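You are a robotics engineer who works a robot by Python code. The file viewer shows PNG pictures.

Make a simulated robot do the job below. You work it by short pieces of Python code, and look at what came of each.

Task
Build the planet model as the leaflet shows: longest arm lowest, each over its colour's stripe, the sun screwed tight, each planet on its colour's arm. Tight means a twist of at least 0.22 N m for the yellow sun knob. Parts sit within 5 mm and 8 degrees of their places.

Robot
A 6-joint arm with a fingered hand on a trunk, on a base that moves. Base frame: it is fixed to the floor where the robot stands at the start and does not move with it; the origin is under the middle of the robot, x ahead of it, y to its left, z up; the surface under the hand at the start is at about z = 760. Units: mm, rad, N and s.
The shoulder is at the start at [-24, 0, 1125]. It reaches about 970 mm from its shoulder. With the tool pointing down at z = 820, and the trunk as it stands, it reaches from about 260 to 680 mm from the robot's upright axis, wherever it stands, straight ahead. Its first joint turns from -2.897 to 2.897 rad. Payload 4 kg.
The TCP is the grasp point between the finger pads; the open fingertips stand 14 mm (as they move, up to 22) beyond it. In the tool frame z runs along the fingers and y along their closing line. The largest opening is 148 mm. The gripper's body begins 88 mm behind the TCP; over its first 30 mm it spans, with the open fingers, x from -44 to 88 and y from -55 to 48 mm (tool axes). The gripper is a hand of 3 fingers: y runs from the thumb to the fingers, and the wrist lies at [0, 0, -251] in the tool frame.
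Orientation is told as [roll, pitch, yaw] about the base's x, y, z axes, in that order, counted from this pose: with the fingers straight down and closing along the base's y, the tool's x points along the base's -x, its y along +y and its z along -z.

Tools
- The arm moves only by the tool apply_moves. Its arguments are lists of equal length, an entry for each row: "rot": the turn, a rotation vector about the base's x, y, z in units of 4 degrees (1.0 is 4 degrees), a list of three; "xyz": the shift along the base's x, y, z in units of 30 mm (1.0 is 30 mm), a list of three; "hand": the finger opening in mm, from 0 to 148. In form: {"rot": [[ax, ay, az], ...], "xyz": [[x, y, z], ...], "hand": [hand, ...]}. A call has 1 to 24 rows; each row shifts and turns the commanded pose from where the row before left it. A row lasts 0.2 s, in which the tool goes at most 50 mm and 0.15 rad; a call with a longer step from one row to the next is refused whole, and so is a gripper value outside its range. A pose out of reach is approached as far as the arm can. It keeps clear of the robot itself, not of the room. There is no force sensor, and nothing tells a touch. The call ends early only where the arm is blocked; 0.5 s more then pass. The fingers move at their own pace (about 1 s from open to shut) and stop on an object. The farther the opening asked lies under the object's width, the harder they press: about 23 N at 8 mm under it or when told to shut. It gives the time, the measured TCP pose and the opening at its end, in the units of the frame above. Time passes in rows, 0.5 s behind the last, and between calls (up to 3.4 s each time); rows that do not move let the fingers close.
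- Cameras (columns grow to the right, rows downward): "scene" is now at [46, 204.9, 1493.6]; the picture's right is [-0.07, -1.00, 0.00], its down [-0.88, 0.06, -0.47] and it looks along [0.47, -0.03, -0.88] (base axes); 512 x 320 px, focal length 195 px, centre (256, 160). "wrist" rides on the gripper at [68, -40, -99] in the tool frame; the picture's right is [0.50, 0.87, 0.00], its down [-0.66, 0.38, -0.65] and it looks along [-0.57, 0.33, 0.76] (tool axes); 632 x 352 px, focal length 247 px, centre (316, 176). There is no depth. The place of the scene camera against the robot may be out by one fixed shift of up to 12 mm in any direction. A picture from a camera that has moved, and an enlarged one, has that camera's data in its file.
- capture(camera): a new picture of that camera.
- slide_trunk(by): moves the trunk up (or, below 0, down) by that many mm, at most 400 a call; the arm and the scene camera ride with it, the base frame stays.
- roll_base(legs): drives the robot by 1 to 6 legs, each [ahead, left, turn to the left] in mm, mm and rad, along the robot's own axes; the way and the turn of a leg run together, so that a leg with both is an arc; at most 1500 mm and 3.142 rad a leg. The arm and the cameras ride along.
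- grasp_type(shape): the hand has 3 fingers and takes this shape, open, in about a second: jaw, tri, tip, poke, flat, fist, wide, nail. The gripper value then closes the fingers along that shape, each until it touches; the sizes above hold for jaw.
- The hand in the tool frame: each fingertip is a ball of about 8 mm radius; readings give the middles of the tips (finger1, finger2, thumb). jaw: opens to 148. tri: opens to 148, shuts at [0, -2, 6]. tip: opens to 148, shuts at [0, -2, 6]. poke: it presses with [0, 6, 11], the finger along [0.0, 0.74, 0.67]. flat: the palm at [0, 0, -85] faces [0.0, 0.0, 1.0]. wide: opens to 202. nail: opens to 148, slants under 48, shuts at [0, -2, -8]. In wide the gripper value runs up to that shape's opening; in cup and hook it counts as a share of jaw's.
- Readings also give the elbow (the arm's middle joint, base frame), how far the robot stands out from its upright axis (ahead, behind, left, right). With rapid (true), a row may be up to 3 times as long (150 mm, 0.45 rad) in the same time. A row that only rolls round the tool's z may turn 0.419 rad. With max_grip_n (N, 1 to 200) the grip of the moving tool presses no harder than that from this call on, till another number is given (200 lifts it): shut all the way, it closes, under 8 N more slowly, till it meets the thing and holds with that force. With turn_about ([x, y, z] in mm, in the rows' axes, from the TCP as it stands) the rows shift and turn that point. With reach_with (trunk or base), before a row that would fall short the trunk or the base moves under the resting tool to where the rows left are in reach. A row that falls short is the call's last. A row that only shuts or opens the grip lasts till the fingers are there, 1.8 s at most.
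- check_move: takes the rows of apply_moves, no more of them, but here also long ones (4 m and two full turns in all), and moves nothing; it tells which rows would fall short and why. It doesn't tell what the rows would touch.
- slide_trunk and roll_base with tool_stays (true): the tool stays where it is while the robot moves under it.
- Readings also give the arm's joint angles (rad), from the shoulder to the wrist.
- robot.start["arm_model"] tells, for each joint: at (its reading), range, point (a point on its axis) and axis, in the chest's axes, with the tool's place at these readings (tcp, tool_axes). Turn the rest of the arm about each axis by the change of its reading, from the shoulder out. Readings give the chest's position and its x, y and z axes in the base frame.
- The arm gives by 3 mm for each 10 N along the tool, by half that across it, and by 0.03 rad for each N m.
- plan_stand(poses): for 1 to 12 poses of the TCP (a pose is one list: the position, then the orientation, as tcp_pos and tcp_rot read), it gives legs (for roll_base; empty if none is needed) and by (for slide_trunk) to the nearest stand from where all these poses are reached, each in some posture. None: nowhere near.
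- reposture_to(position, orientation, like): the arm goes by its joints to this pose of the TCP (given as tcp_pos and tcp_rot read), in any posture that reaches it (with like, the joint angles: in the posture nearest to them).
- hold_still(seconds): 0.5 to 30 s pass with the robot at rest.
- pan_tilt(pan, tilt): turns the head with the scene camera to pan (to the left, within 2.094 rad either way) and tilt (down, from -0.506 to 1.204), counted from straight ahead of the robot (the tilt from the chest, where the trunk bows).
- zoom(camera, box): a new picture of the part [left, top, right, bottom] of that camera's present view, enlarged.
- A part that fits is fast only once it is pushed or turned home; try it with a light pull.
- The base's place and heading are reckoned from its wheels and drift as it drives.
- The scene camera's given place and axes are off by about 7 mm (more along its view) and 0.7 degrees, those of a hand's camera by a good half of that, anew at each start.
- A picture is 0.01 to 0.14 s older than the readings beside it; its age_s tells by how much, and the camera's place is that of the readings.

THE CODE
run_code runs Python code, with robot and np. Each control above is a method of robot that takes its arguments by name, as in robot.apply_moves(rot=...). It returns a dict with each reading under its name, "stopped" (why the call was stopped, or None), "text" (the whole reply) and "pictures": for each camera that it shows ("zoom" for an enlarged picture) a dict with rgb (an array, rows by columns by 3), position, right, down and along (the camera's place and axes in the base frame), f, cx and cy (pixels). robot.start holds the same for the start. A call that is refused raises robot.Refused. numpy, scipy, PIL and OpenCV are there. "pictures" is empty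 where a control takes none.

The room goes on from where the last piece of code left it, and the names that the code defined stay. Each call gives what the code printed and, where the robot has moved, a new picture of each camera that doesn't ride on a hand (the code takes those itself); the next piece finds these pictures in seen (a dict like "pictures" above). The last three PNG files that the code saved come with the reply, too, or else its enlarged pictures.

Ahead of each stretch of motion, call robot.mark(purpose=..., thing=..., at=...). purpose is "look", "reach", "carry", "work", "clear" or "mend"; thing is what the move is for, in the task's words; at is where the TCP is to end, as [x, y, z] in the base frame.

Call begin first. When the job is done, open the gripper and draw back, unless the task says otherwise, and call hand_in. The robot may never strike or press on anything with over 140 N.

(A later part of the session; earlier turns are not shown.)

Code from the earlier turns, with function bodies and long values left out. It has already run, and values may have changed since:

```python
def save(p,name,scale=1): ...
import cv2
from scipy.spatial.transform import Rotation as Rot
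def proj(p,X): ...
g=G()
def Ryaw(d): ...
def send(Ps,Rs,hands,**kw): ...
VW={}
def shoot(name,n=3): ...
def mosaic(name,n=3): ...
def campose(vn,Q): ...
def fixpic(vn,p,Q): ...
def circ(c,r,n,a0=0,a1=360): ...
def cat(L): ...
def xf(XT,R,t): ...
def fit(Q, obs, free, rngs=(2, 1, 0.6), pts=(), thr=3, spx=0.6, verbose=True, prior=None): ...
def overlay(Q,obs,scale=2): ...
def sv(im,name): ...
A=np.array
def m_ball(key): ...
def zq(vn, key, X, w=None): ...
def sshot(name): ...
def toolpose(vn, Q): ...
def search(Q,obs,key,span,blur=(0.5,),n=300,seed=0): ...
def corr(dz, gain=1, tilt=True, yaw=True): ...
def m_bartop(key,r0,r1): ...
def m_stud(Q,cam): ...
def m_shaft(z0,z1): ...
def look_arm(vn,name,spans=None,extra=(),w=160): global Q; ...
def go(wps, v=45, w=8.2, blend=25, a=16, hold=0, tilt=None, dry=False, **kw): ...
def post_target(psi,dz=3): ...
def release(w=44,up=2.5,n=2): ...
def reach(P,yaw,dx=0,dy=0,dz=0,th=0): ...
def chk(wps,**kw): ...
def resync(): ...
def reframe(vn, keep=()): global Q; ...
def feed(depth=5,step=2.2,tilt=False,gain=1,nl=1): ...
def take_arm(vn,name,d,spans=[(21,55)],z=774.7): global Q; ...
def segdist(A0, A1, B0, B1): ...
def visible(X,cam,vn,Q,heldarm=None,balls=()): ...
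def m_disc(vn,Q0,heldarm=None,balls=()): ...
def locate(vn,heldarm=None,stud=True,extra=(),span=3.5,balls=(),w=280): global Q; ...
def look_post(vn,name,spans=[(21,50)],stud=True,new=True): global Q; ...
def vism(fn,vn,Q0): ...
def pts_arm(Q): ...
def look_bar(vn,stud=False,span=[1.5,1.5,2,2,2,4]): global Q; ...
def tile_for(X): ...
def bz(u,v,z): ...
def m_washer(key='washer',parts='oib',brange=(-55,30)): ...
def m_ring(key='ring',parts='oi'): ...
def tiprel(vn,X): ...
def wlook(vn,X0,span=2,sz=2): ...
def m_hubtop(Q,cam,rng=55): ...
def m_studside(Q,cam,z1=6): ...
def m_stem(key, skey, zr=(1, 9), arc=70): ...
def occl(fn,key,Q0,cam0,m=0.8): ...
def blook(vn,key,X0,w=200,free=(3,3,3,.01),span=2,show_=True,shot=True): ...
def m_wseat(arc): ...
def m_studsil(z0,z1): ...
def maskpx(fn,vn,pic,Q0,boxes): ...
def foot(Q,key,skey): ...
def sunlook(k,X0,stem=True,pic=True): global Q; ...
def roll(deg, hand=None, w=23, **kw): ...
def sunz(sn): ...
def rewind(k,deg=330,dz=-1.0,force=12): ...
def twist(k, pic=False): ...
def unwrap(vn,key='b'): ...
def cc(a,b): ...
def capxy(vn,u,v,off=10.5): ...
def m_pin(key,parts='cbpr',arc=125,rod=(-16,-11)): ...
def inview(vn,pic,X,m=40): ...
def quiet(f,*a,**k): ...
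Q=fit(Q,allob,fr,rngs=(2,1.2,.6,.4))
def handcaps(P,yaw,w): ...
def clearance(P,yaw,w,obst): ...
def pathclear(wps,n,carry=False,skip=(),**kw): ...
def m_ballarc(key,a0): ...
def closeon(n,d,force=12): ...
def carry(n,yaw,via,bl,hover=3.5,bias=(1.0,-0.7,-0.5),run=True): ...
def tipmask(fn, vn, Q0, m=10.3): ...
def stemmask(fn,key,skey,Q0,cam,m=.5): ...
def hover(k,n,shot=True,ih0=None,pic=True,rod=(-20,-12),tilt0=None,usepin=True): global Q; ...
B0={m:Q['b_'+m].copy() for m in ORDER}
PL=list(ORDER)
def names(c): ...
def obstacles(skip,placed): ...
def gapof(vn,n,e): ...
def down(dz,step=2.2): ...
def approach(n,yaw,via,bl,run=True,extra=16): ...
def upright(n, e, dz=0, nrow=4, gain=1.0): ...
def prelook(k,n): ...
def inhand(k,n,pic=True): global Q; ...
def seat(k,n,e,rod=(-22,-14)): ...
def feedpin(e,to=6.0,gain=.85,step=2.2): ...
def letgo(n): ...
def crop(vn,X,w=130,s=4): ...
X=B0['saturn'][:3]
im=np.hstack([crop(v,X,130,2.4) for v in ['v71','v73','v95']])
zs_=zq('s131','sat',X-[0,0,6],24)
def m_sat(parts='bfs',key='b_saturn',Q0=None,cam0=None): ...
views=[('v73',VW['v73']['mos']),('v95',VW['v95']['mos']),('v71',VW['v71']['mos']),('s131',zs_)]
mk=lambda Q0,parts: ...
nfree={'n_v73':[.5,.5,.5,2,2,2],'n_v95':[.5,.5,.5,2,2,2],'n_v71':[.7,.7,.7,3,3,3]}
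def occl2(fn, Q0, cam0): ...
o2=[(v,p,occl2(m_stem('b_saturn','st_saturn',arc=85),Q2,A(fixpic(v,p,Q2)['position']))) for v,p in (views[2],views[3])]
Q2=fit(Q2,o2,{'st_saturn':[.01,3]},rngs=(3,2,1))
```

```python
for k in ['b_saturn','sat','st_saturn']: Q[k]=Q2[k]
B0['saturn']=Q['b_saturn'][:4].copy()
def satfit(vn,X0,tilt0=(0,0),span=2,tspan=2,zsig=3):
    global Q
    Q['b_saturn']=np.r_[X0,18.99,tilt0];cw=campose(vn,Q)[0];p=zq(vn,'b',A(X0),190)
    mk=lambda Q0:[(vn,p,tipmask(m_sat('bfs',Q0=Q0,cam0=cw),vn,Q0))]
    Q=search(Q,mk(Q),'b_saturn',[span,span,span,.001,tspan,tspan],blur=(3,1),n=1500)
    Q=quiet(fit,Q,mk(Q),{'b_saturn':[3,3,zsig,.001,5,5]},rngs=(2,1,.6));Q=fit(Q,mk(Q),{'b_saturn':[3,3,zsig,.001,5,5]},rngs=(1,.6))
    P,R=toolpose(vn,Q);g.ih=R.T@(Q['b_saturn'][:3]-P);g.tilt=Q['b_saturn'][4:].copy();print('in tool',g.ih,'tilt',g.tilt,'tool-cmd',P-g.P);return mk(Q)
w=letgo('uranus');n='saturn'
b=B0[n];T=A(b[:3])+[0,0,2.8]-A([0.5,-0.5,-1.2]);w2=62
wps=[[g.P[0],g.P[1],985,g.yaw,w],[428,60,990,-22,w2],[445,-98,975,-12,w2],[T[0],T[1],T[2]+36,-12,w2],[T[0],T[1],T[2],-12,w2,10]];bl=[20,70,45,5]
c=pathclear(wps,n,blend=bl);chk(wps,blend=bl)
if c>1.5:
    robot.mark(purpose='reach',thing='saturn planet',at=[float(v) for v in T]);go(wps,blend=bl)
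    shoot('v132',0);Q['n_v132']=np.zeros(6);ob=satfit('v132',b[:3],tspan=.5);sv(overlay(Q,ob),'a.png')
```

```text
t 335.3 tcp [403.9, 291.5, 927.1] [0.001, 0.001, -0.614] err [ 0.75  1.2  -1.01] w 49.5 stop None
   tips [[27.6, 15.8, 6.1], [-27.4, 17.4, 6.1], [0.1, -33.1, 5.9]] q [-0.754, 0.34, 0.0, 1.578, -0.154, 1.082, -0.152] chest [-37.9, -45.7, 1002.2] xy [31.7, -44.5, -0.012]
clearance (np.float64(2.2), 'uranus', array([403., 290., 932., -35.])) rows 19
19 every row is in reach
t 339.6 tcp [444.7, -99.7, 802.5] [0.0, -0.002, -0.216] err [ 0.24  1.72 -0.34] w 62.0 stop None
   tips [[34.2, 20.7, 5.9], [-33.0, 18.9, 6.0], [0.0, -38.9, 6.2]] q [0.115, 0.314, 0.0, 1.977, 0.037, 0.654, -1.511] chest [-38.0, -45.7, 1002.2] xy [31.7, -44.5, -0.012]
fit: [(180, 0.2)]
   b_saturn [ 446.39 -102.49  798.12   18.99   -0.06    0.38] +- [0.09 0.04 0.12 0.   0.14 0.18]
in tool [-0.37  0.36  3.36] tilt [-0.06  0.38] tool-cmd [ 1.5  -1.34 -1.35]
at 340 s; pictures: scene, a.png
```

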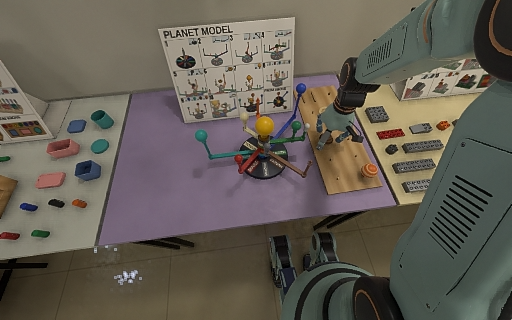

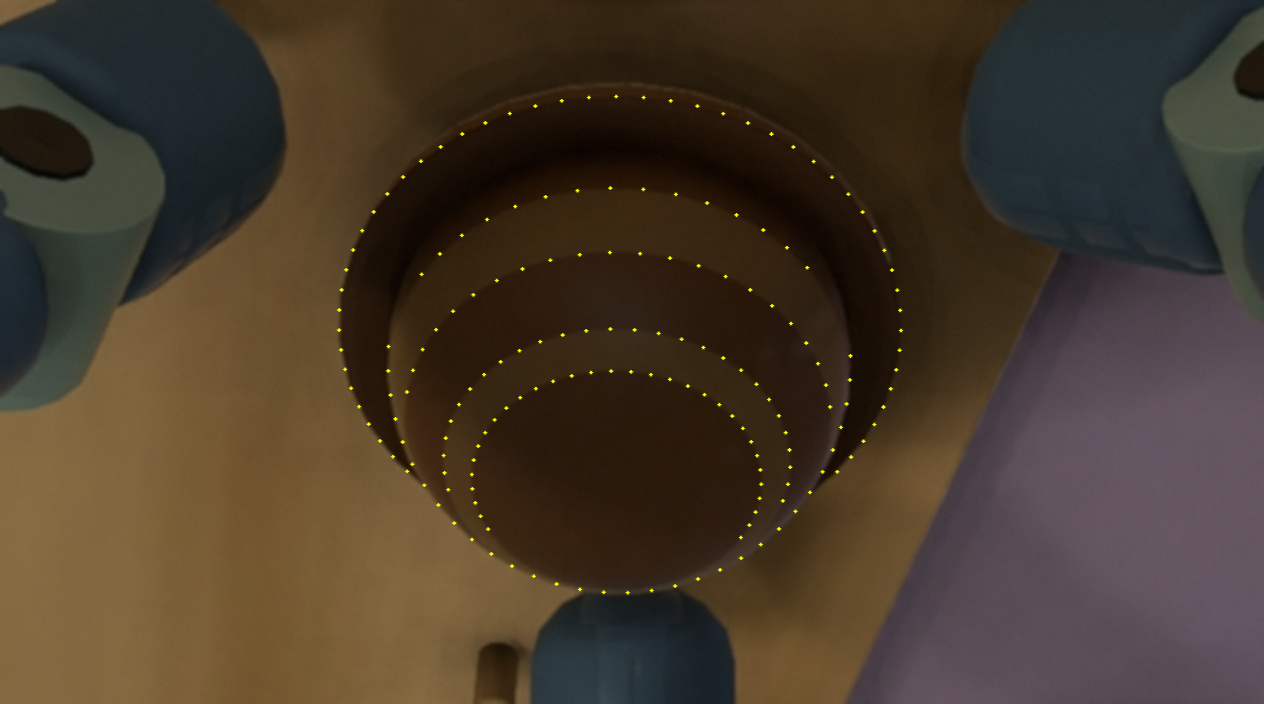

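```python
P,R=toolpose('v132',Q);d=R@(g.ih-A([-.55,1.3,2.1]));print(d)
P1=g.P+d*A([.7,.7,.9]);send([P1]*4,[g.R]*4,[62,35,35,35],max_grip_n=12)
shoot('v133',0);Q['n_v133']=np.zeros(6);P,R=toolpose('v133',Q);ob=satfit('v133',P+R@A([-.5,1.2,1.5]),tspan=3);sv(overlay(Q,ob),'a.png')
```

```text
[-0.37 -0.88 -1.26]
t 341.3 tcp [444.1, -100.1, 801.2] [-0.001, -0.002, -0.216] err [-0.09  1.94 -0.5 ] w 29.6 stop None
   tips [[15.8, 9.7, 3.6], [-15.2, 8.7, 4.3], [0.2, -20.2, 5.2]] q [0.115, 0.316, 0.0, 1.977, 0.037, 0.651, -1.51] chest [-37.9, -45.7, 1002.2] xy [31.7, -44.5, -0.012]
fit: [(49, 1.43)]
   b_saturn [ 443.71 -104.78  800.25   18.99   -4.69   -1.3 ] +- [0.48 0.25 0.55 0.   0.82 0.59]
in tool [ 0.45 -2.65  0.51] tilt [-4.69 -1.3 ] tool-cmd [ 0.53 -0.25 -0.94]
at 341 s; pictures: scene, a.png
```

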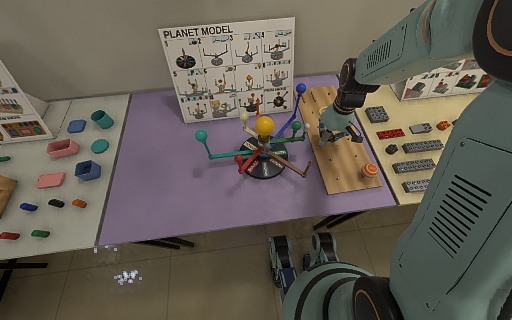

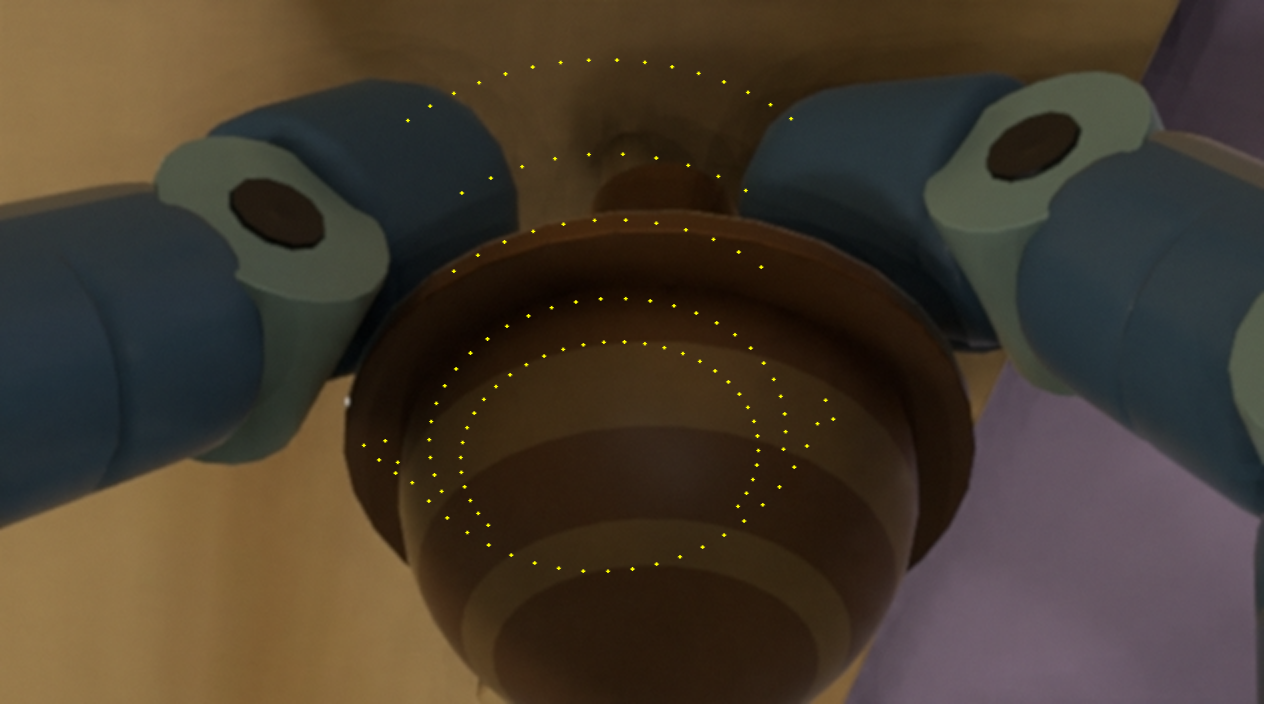

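```python
shoot('v134');Q['n_v134']=np.zeros(6);save(mosaic('v134'),'c.png',1);P,R=toolpose('v134',Q)
best=None
for z in (-14,-17,-20):
    ob=quiet(satfit,'v134',P+R@A([-.5,1.5,z]),span=2.5,tspan=4);print(z,g.ih,g.tilt)
sv(overlay(Q,ob),'a.png')
sshot('s134');Q['n_s134']=np.zeros(6);save(zq('s134','sat',P+[0,0,0],45),'b.png',2)
```

```text
-14 [  0.42   2.89 -15.1 ] [ 1.57 -0.98]
-17 [  0.52   2.84 -15.24] [ 1.67 -1.04]
-20 [  1.06   2.58 -15.69] [-1.75  8.03]
at 341 s; pictures: c.png, a.png, b.png
```

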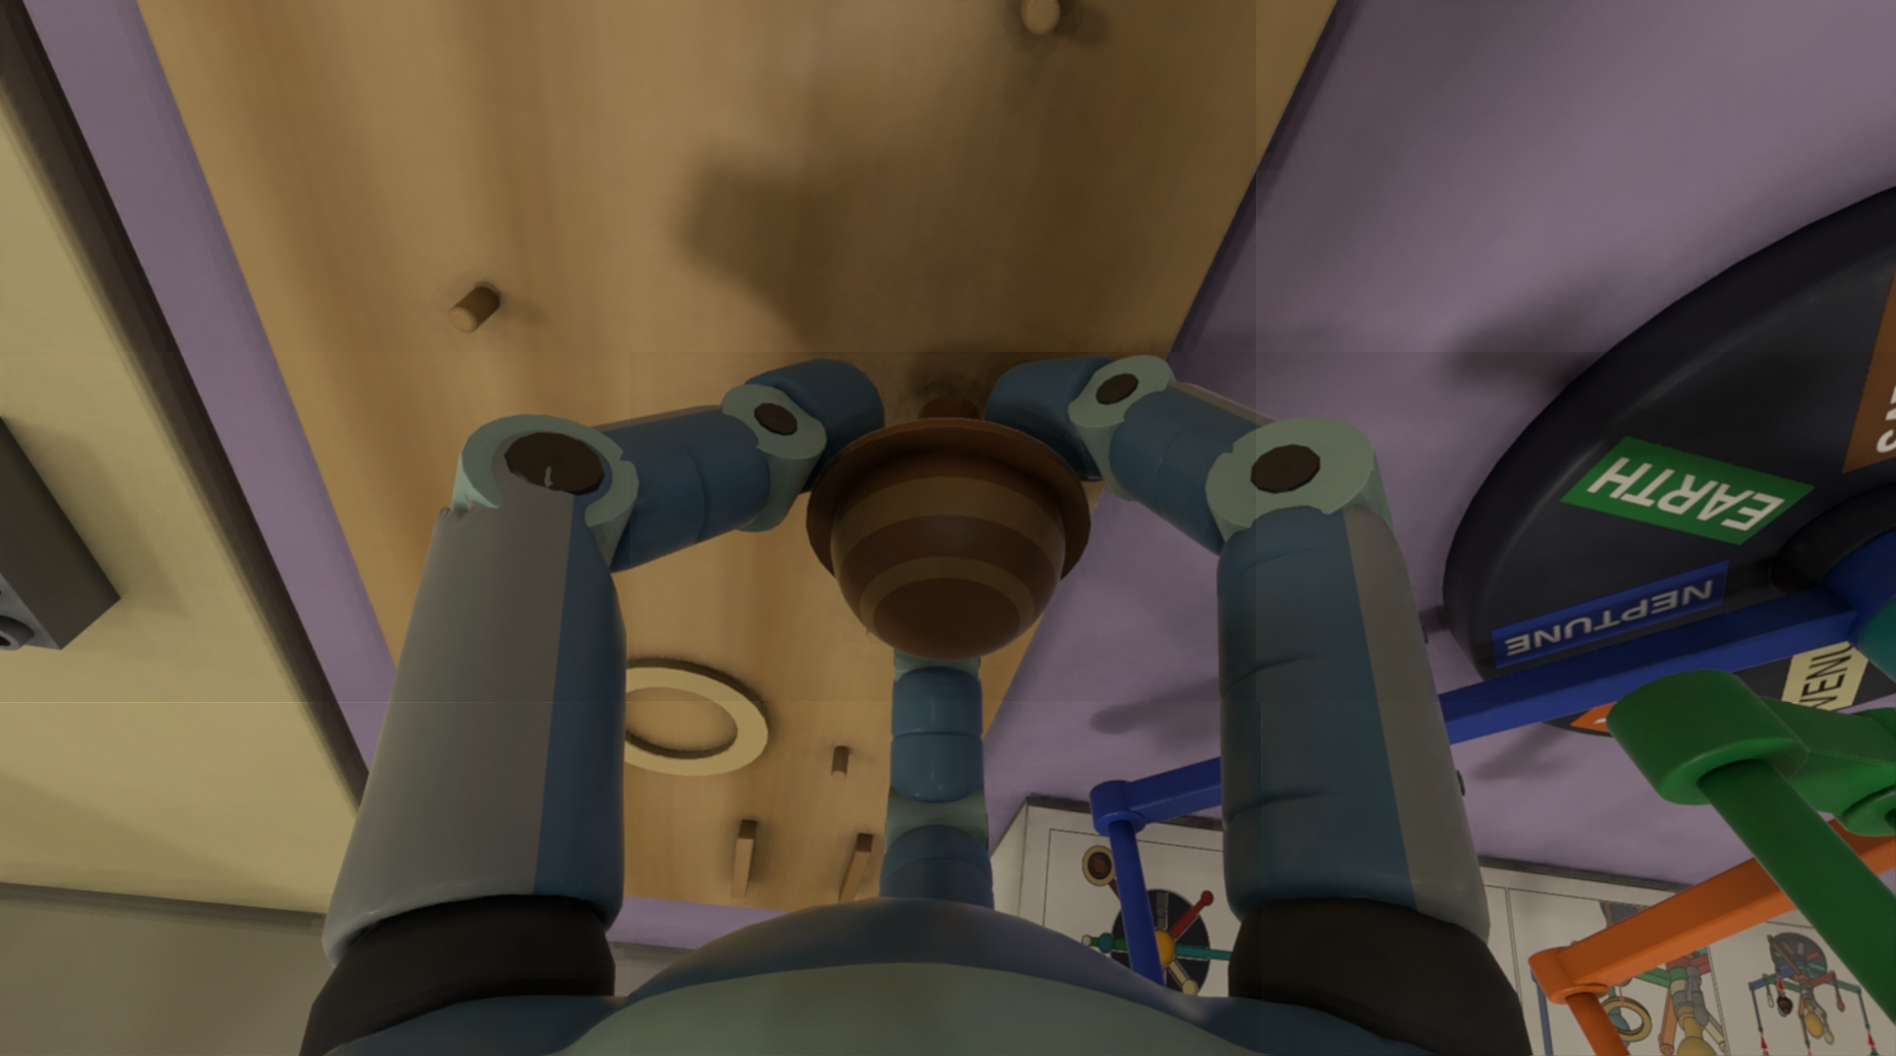

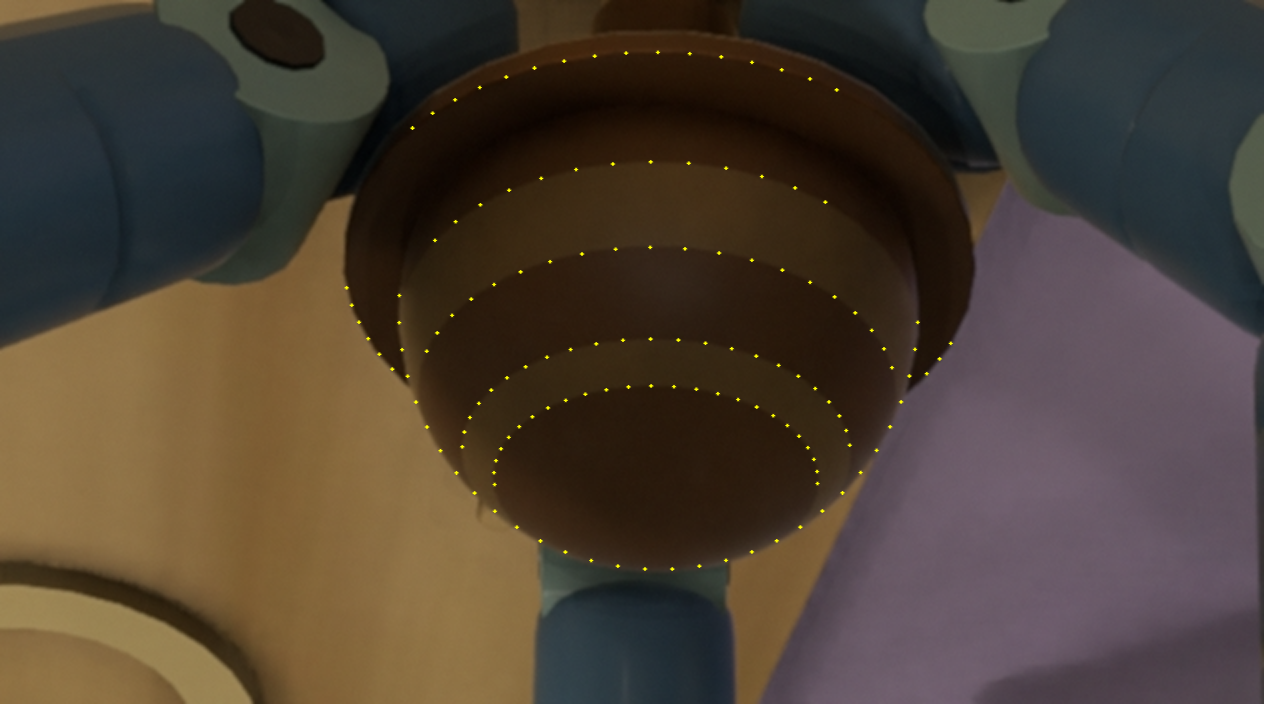

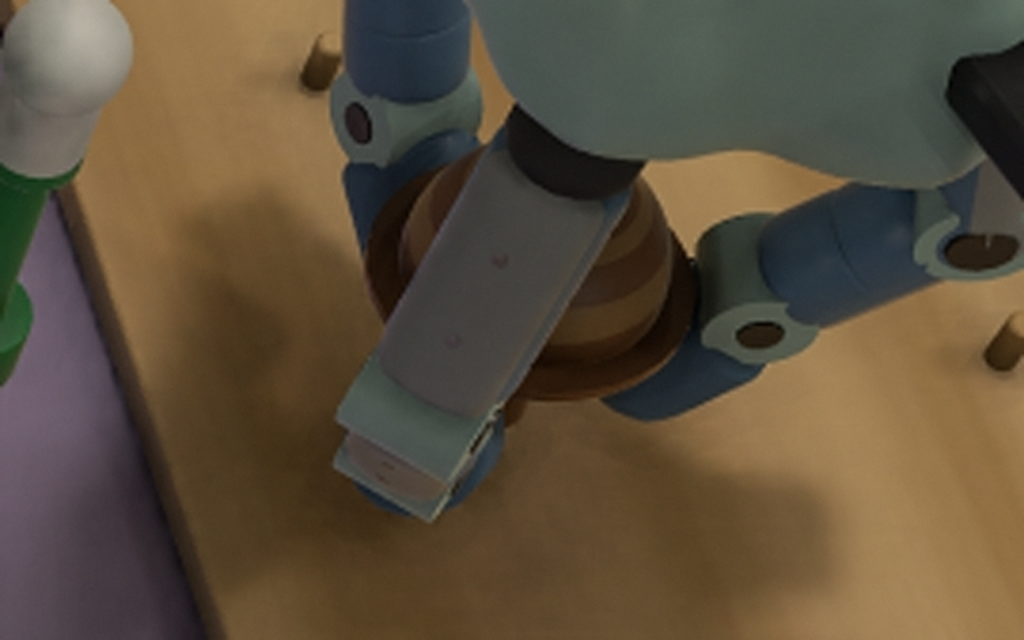

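```python
import inspect
P,R=toolpose('v134',Q)
ob=satfit('v134',P+R@A([.5,2.85,-15.2]),tilt0=(1.6,-1.0),span=1)
sv(overlay(Q,ob),'a.png');save(VW['v134']['full'],'b.png',2)
print(Q['b_saturn'],Q['p_saturn'],Q['sat'],Q['st_saturn'],Q['pin'])
for k in PL: print(k,Q['p_'+k],B0[k])
p=robot.capture(camera='scene')['pictures']['scene'];save(p,'c.png',3)
```

```text
fit: [(88, 0.9)]
   b_saturn [444.58 -99.45 816.21  18.99   3.06  -0.26] +- [0.18 0.06 0.16 0.   0.31 0.34]
in tool [  0.75   2.73 -15.45] tilt [ 3.06 -0.26] tool-cmd [ 0.53 -0.25 -0.94]
[444.58 -99.45 816.21  18.99   3.06  -0.26] [310.55   6.42 895.35] [23.4  -1.83 15.51 13.59  8.99  3.37] [ 6.42 30.09] [ 6.39  2.64  2.62 11.73  2.49  3.81]
moon [418.2   -3.92 893.88] [584.52 -92.72 786.28   7.95]
mars [330.9 194.  895.3] [ 381.91 -197.09  790.2    10.79]
earth [416.85  28.09 894.25] [ 521.73 -187.66  793.2    13.77]
venus [461.46 170.87 895.45] [ 305.97 -112.33  792.52   12.97]
mercury [361.32 115.63 894.55] [ 451.78 -192.38  787.34    8.85]
neptune [554.58 -11.88 895.1 ] [ 375.62 -107.35  796.13   15.77]
uranus [405.87 289.77 895.55] [515.22 -97.76 796.89  16.81]
saturn [310.55   6.42 895.35] [ 444.96 -101.92  798.84   18.99]
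jupiter [545.21 123.67 894.8 ] [ 312.   -201.39  803.53   22.51]
at 341 s; pictures: a.png, b.png, c.png
```

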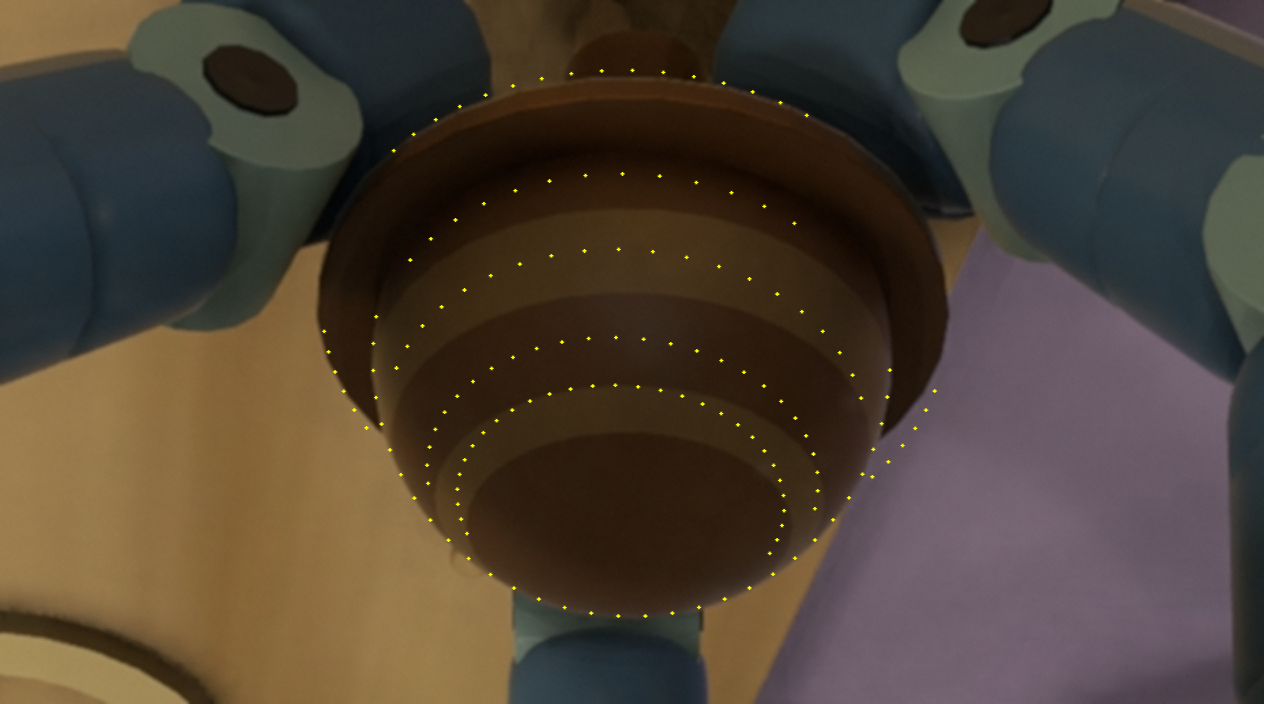

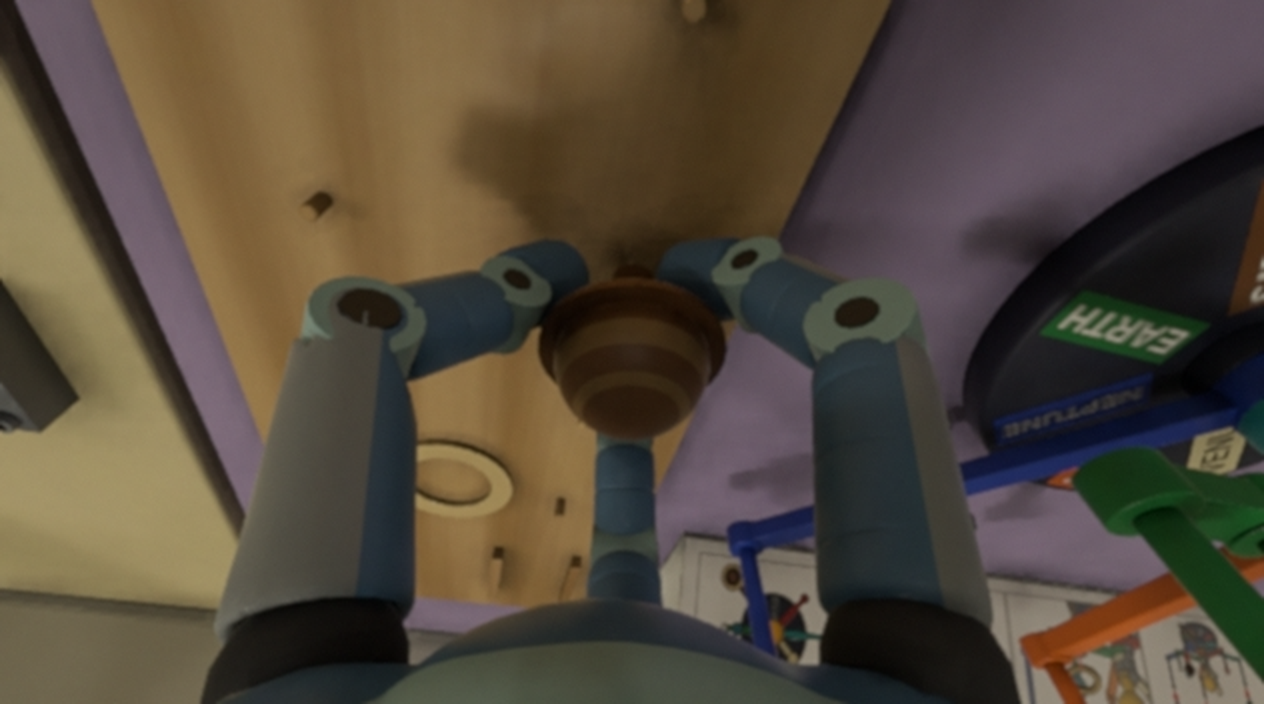

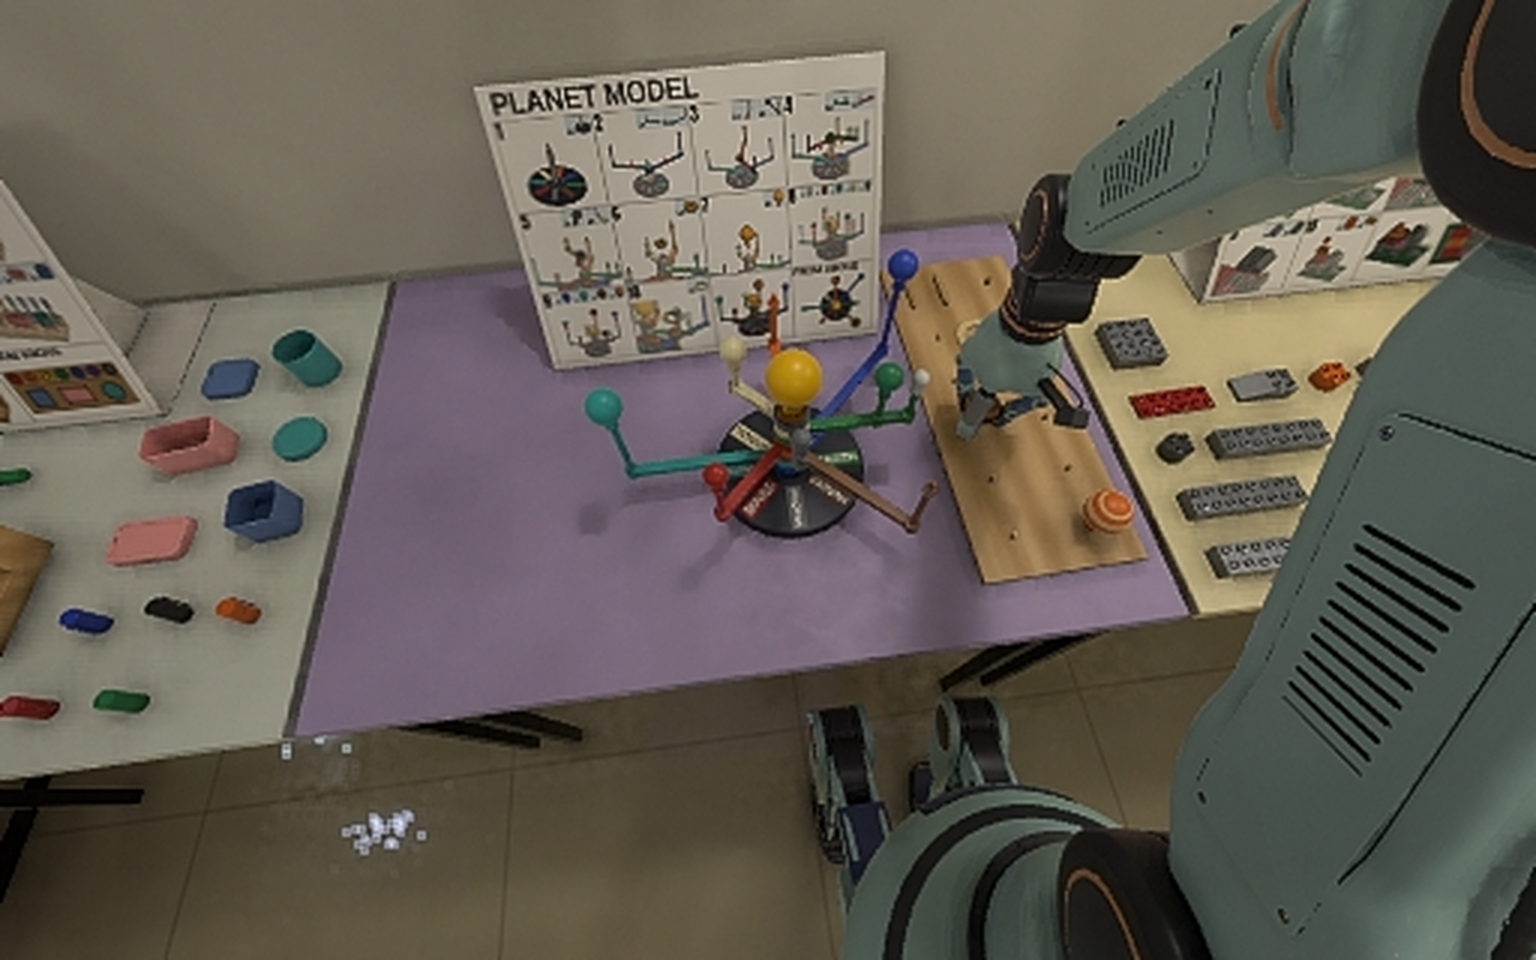

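```python
P,R=toolpose('v134',Q)
print(campose('v134',Q)[0],P,Q['n_v134'],g.P)
res=[]
for t0 in [(1.6,-1.0),(-4,7),(-2,4),(-6,9)]:
    ob=satfit('v134',P+R@A([.5,2.85,-15.2]),tilt0=t0,span=1,tspan=3)
    res.append((Q['b_saturn'].copy(),overlay(Q,ob)))
print([type(r[1]) for r in res])
print([k for k in VW if k[0]=='v'][-6:])
```

```text
[ 366.82 -123.84  907.16] [ 444.72 -102.29  800.76] [0. 0. 0. 0. 0. 0.] [ 444.19 -102.04  801.7 ]
fit: [(88, 0.83)]
   b_saturn [444.58 -99.45 816.22  18.99   3.21  -0.17] +- [0.17 0.06 0.16 0.   0.29 0.33]
in tool [  0.75   2.73 -15.46] tilt [ 3.21 -0.17] tool-cmd [ 0.53 -0.25 -0.94]
fit: [(137, 0.21)]
   b_saturn [444.25 -99.53 816.46  18.99  -1.72   8.  ] +- [0.13 0.05 0.12 0.   0.13 0.19]
in tool [  1.06   2.58 -15.7 ] tilt [-1.72  8.  ] tool-cmd [ 0.53 -0.25 -0.94]
fit: [(137, 0.2)]
   b_saturn [444.25 -99.53 816.46  18.99  -1.72   8.  ] +- [0.13 0.05 0.12 0.   0.13 0.19]
in tool [  1.06   2.58 -15.7 ] tilt [-1.72  8.  ] tool-cmd [ 0.53 -0.25 -0.94]
fit: [(137, 0.22)]
   b_saturn [444.24 -99.53 816.46  18.99  -1.73   8.01] +- [0.13 0.05 0.12 0.   0.13 0.19]
in tool [  1.07   2.58 -15.71] tilt [-1.73  8.01] tool-cmd [ 0.53 -0.25 -0.94]
[<class 'numpy.ndarray'>, <class 'numpy.ndarray'>, <class 'numpy.ndarray'>, <class 'numpy.ndarray'>]
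['v129', 'v130', 'v131', 'v132', 'v133', 'v134']
at 341 s; pictures: 1121_zoom.png, 1122_zoom.png, 1123_zoom.png
```

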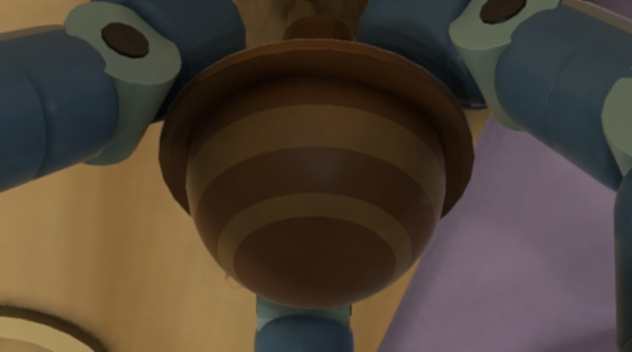

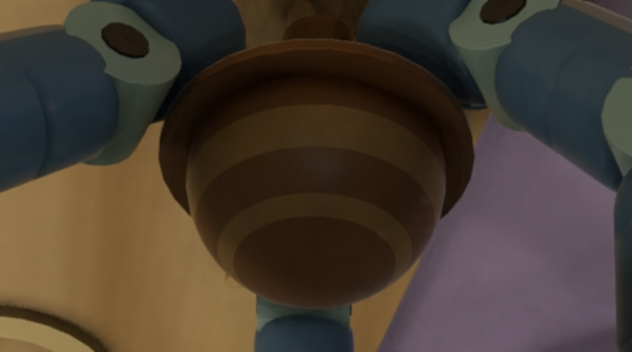

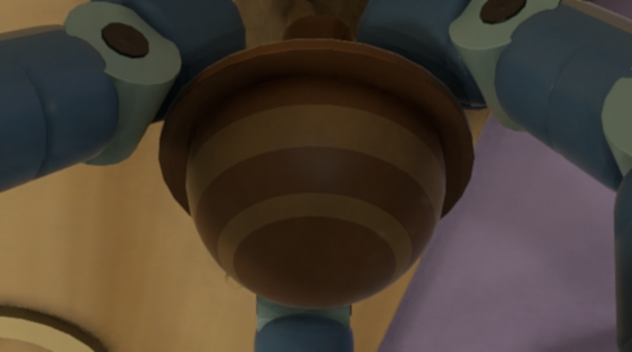

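```python
p=ob[0][1]
ft=foot(Q,'b_saturn','st_saturn');print(ft)
def m_foot(key='b_saturn',sk='st_saturn',arc=60):
    def f(Q,cam):
        b=Q[key];R=Rot.from_rotvec(np.radians([b[4],b[5],0])).as_matrix();az=np.degrees(np.arctan2(cam[1]-b[1],cam[0]-b[0]))
        return xf(cat([circ([0,0,-Q[sk][1]],Q[sk][0],14,az-arc,az+arc)]),R,A(b[:3]))
    return f
sv(overlay(Q,ob+[('v134',p,m_foot())]),'a.png')
print(g.R@g.ih)
```

```text
[ 440.05 -100.44  786.68]
[-0.51  2.74 15.71]
at 341 s; pictures: a.png
```

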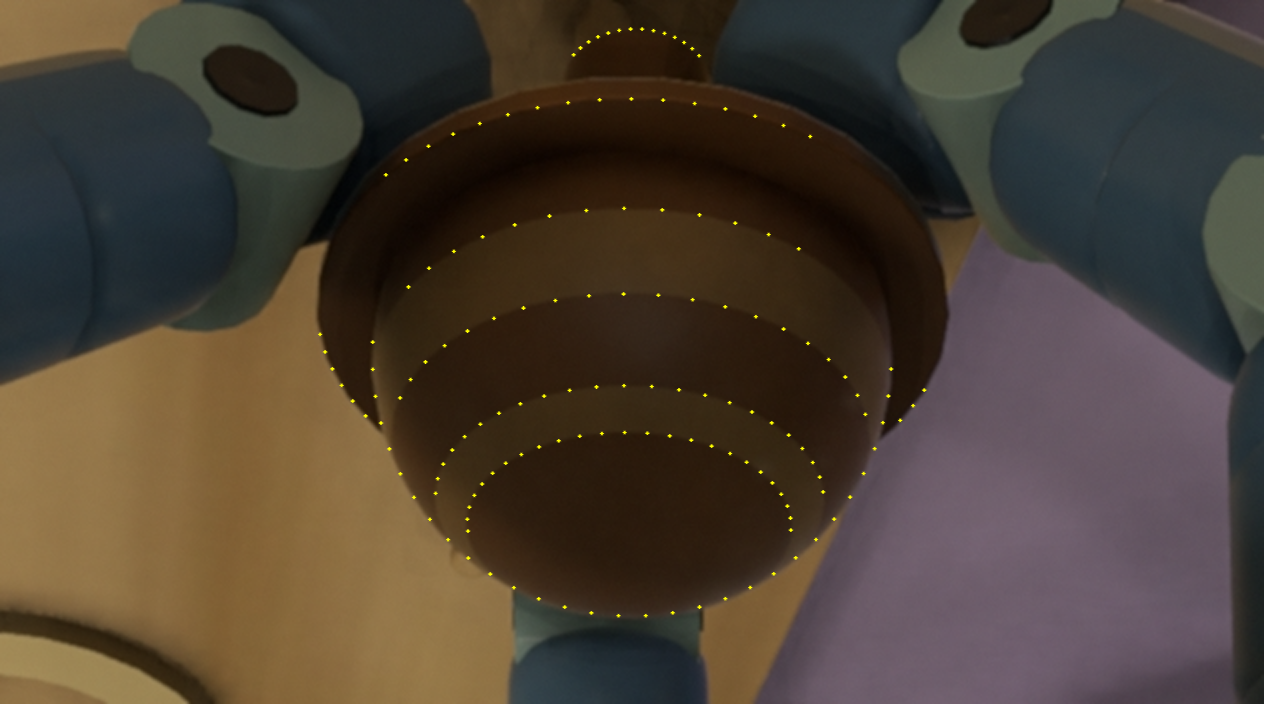

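```python
n='saturn'
Rp=Rot.from_rotvec(np.radians([*g.tilt,0])).as_matrix()
g.ax=g.R.T@Rp[:,2]   # planet axis in tool frame
def leanfor(yaw):
    a=Ryaw(yaw)@g.ax;v=np.cross(a,[0,0,1]);return np.degrees(v/np.linalg.norm(v)*np.arcsin(np.linalg.norm(v)))
for yaw in (-12,10,30):
    tl=leanfor(yaw);R1=Rot.from_rotvec(np.radians(tl)).as_matrix()@Ryaw(yaw)
    T=Q['p_'+n]+[0,0,11.7+4.5+30.1]-R1@g.ih-A([.8,-.6,-.7])
    w=g.hand;P0=g.P.copy()
    wps=[[P0[0],P0[1],P0[2]+15,g.yaw,w,7],[400,-95,880,g.yaw,w],[T[0]+8,T[1]-22,T[2]+16,yaw,w],[T[0],T[1],T[2]+7,yaw,w,15],[T[0],T[1],T[2],yaw,w,5]]
    bl=[3,40,15,3]
    print(yaw,tl,T)
    pathclear(wps,n,True,blend=bl,v=36,a=10,tilt=tl);chk(wps+[[T[0],T[1],T[2]-18,yaw,w,15]],blend=bl+[1],v=36,a=10,tilt=tl)
```

```text
-12 [ 1.73 -8.01  0.  ] [312.45   4.75 926.79]
clearance (np.float64(30.0), 'moon', array([363., -59., 909., -12.])) rows 14
16 every row is in reach
10 [ 4.61 -6.78  0.  ] [313.1    5.92 926.79]
clearance (np.float64(25.0), 'moon', array([363., -58., 909.,  -2.])) rows 14
16 every row is in reach
30 [ 6.65 -4.79  0.  ] [313.27   7.13 926.79]
clearance (np.float64(22.0), 'moon', array([364., -58., 909.,   7.])) rows 15
17 every row is in reach
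at 341 s; pictures: scene
```

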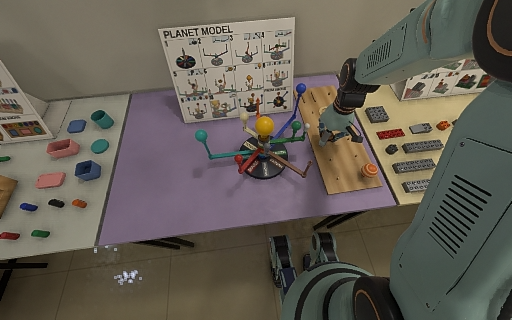

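```python
yaw=-12
tl=leanfor(yaw);R1=Rot.from_rotvec(np.radians(tl)).as_matrix()@Ryaw(yaw)
T=Q['p_'+n]+[0,0,11.7+4.5+30.1]-R1@g.ih-A([.8,-.6,-.7])
wps=[[P0[0],P0[1],P0[2]+15,g.yaw,w,7],[400,-95,880,g.yaw,w],[T[0]+8,T[1]-22,T[2]+16,yaw,w],[T[0],T[1],T[2]+7,yaw,w,15],[T[0],T[1],T[2],yaw,w,5]]
robot.mark(purpose='carry',thing='saturn planet',at=[float(T[0]),float(T[1]),float(T[2]-16)])
go(wps,blend=[3,40,15,3],v=36,a=10,tilt=tl)
shoot('v135',0);Q['n_v135']=np.zeros(6);save(VW['v135']['full'],'a.png',2)
P,R=toolpose('v135',Q);ih0=g.ih.copy()
ob=satfit('v135',P+R@ih0,tilt0=(0,0),span=1,tspan=5)
sv(overlay(Q,ob+[('v135',ob[0][1],m_foot())]),'b.png')
pp=zq('v135','pin',Q['p_saturn']+[0,0,6],105)
sv(overlay(Q,[('v135',pp,m_pin('p_saturn',rod=(-22,-12))),('v135',pp,m_foot())]),'c.png')
```

```text
t 344.6 tcp [313.2, 4.9, 925.5] [0.057, -0.129, -0.219] err [ 0.75  0.15 -1.29] w 33.4 stop None
   tips [[21.9, 12.9, 6.1], [-21.0, 12.3, 5.6], [-0.5, -24.7, 5.8]] q [-0.19, -0.283, 0.0, 2.374, -0.051, 0.716, -1.148] chest [-38.0, -45.7, 1002.2] xy [31.7, -44.5, -0.012]
fit: [(156, 0.24)]
   b_saturn [314.69   8.92 937.62  18.99   1.35  -1.88] +- [0.13 0.05 0.1  0.   0.12 0.2 ]
in tool [ -1.78   4.97 -11.63] tilt [ 1.35 -1.88] tool-cmd [ 1.08  0.04 -1.2 ]
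at 345 s; pictures: scene, a.png, b.png, c.png
```

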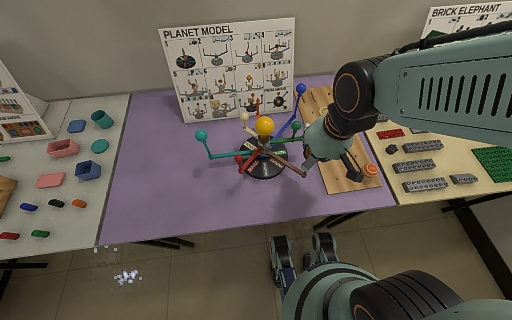

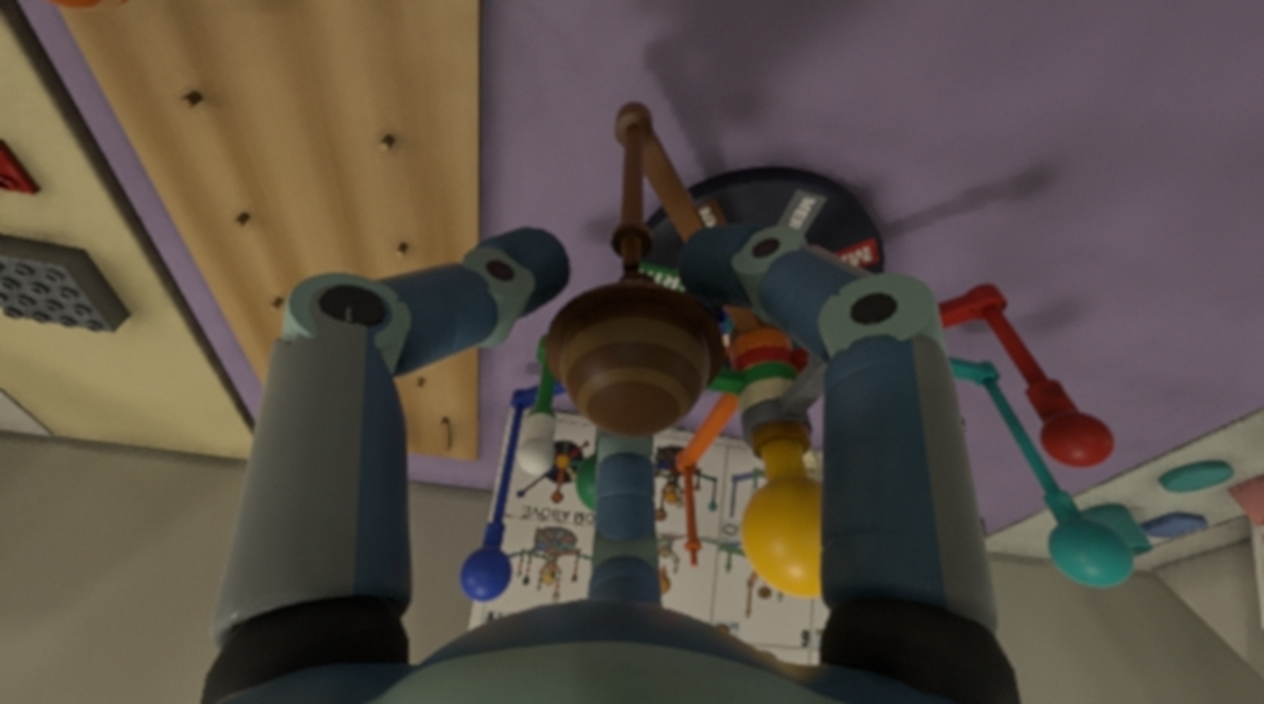

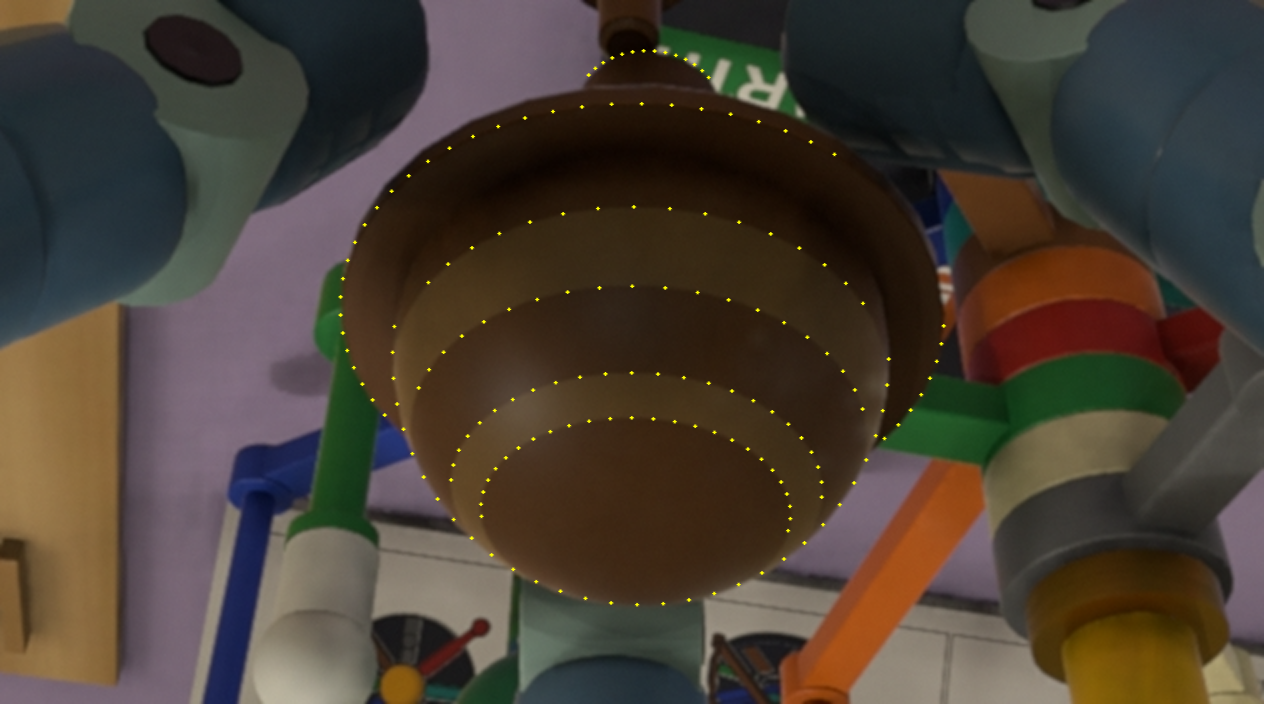

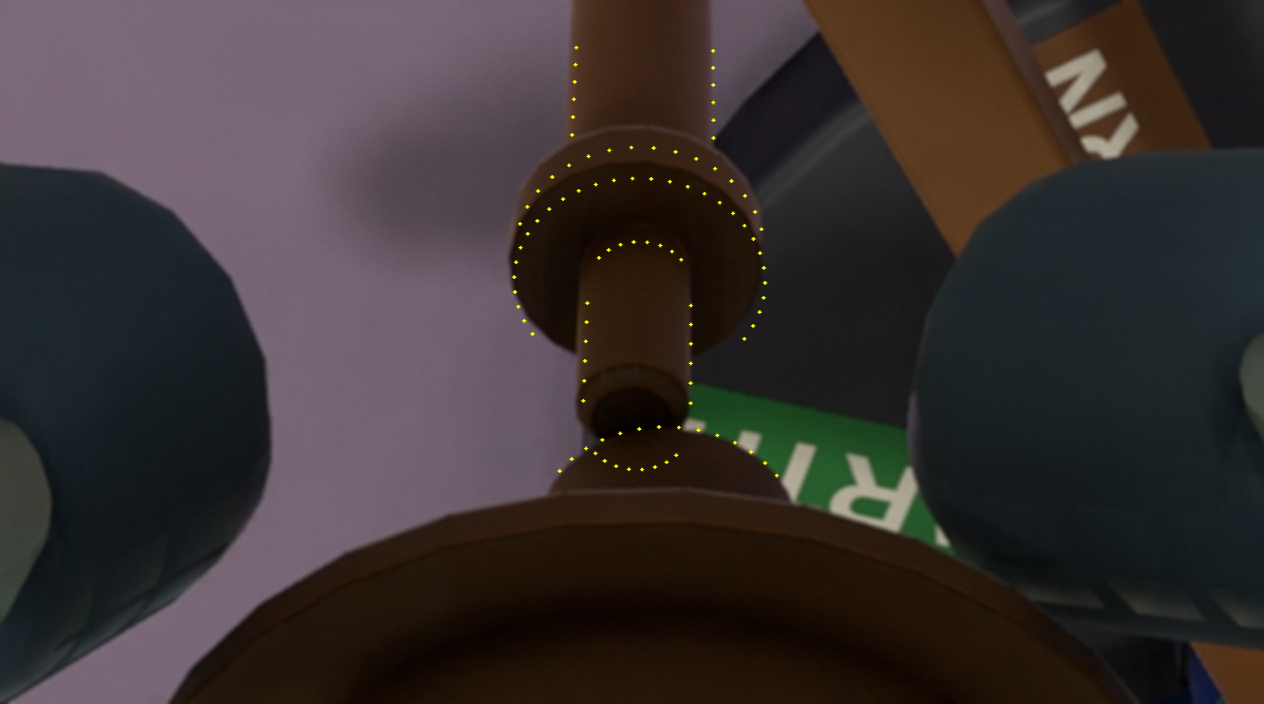

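```python
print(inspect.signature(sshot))
p_prior=Q['p_saturn'].copy()
Q0=dict(Q)
obp=[('v135',pp,m_pin('p_saturn',parts='cbr',rod=(-22,-12)))]
Q1=search(Q,obp,'p_saturn',[1.5,1.5,1.5]);Q1=fit(Q1,obp,{'p_saturn':[2,2,2]},rngs=(1.5,1,.5))
obp=[('v135',pp,m_pin('p_saturn',parts='cbpr',rod=(-22,-12)))]
sv(overlay(Q1,obp+[('v135',pp,m_foot())]),'a.png')
print('foot-collar',foot(Q1,'b_saturn','st_saturn')-Q1['p_saturn'])
sshot('s135');Q['n_s135']=np.zeros(6);Q1['n_s135']=np.zeros(6)
ps=zq('s135','pin',Q['p_saturn']+[0,0,15],60);save(ps,'b.png',3)
```

```text
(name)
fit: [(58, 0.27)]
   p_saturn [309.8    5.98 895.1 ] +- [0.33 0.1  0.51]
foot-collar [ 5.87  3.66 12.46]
at 345 s; pictures: a.png, b.png
```

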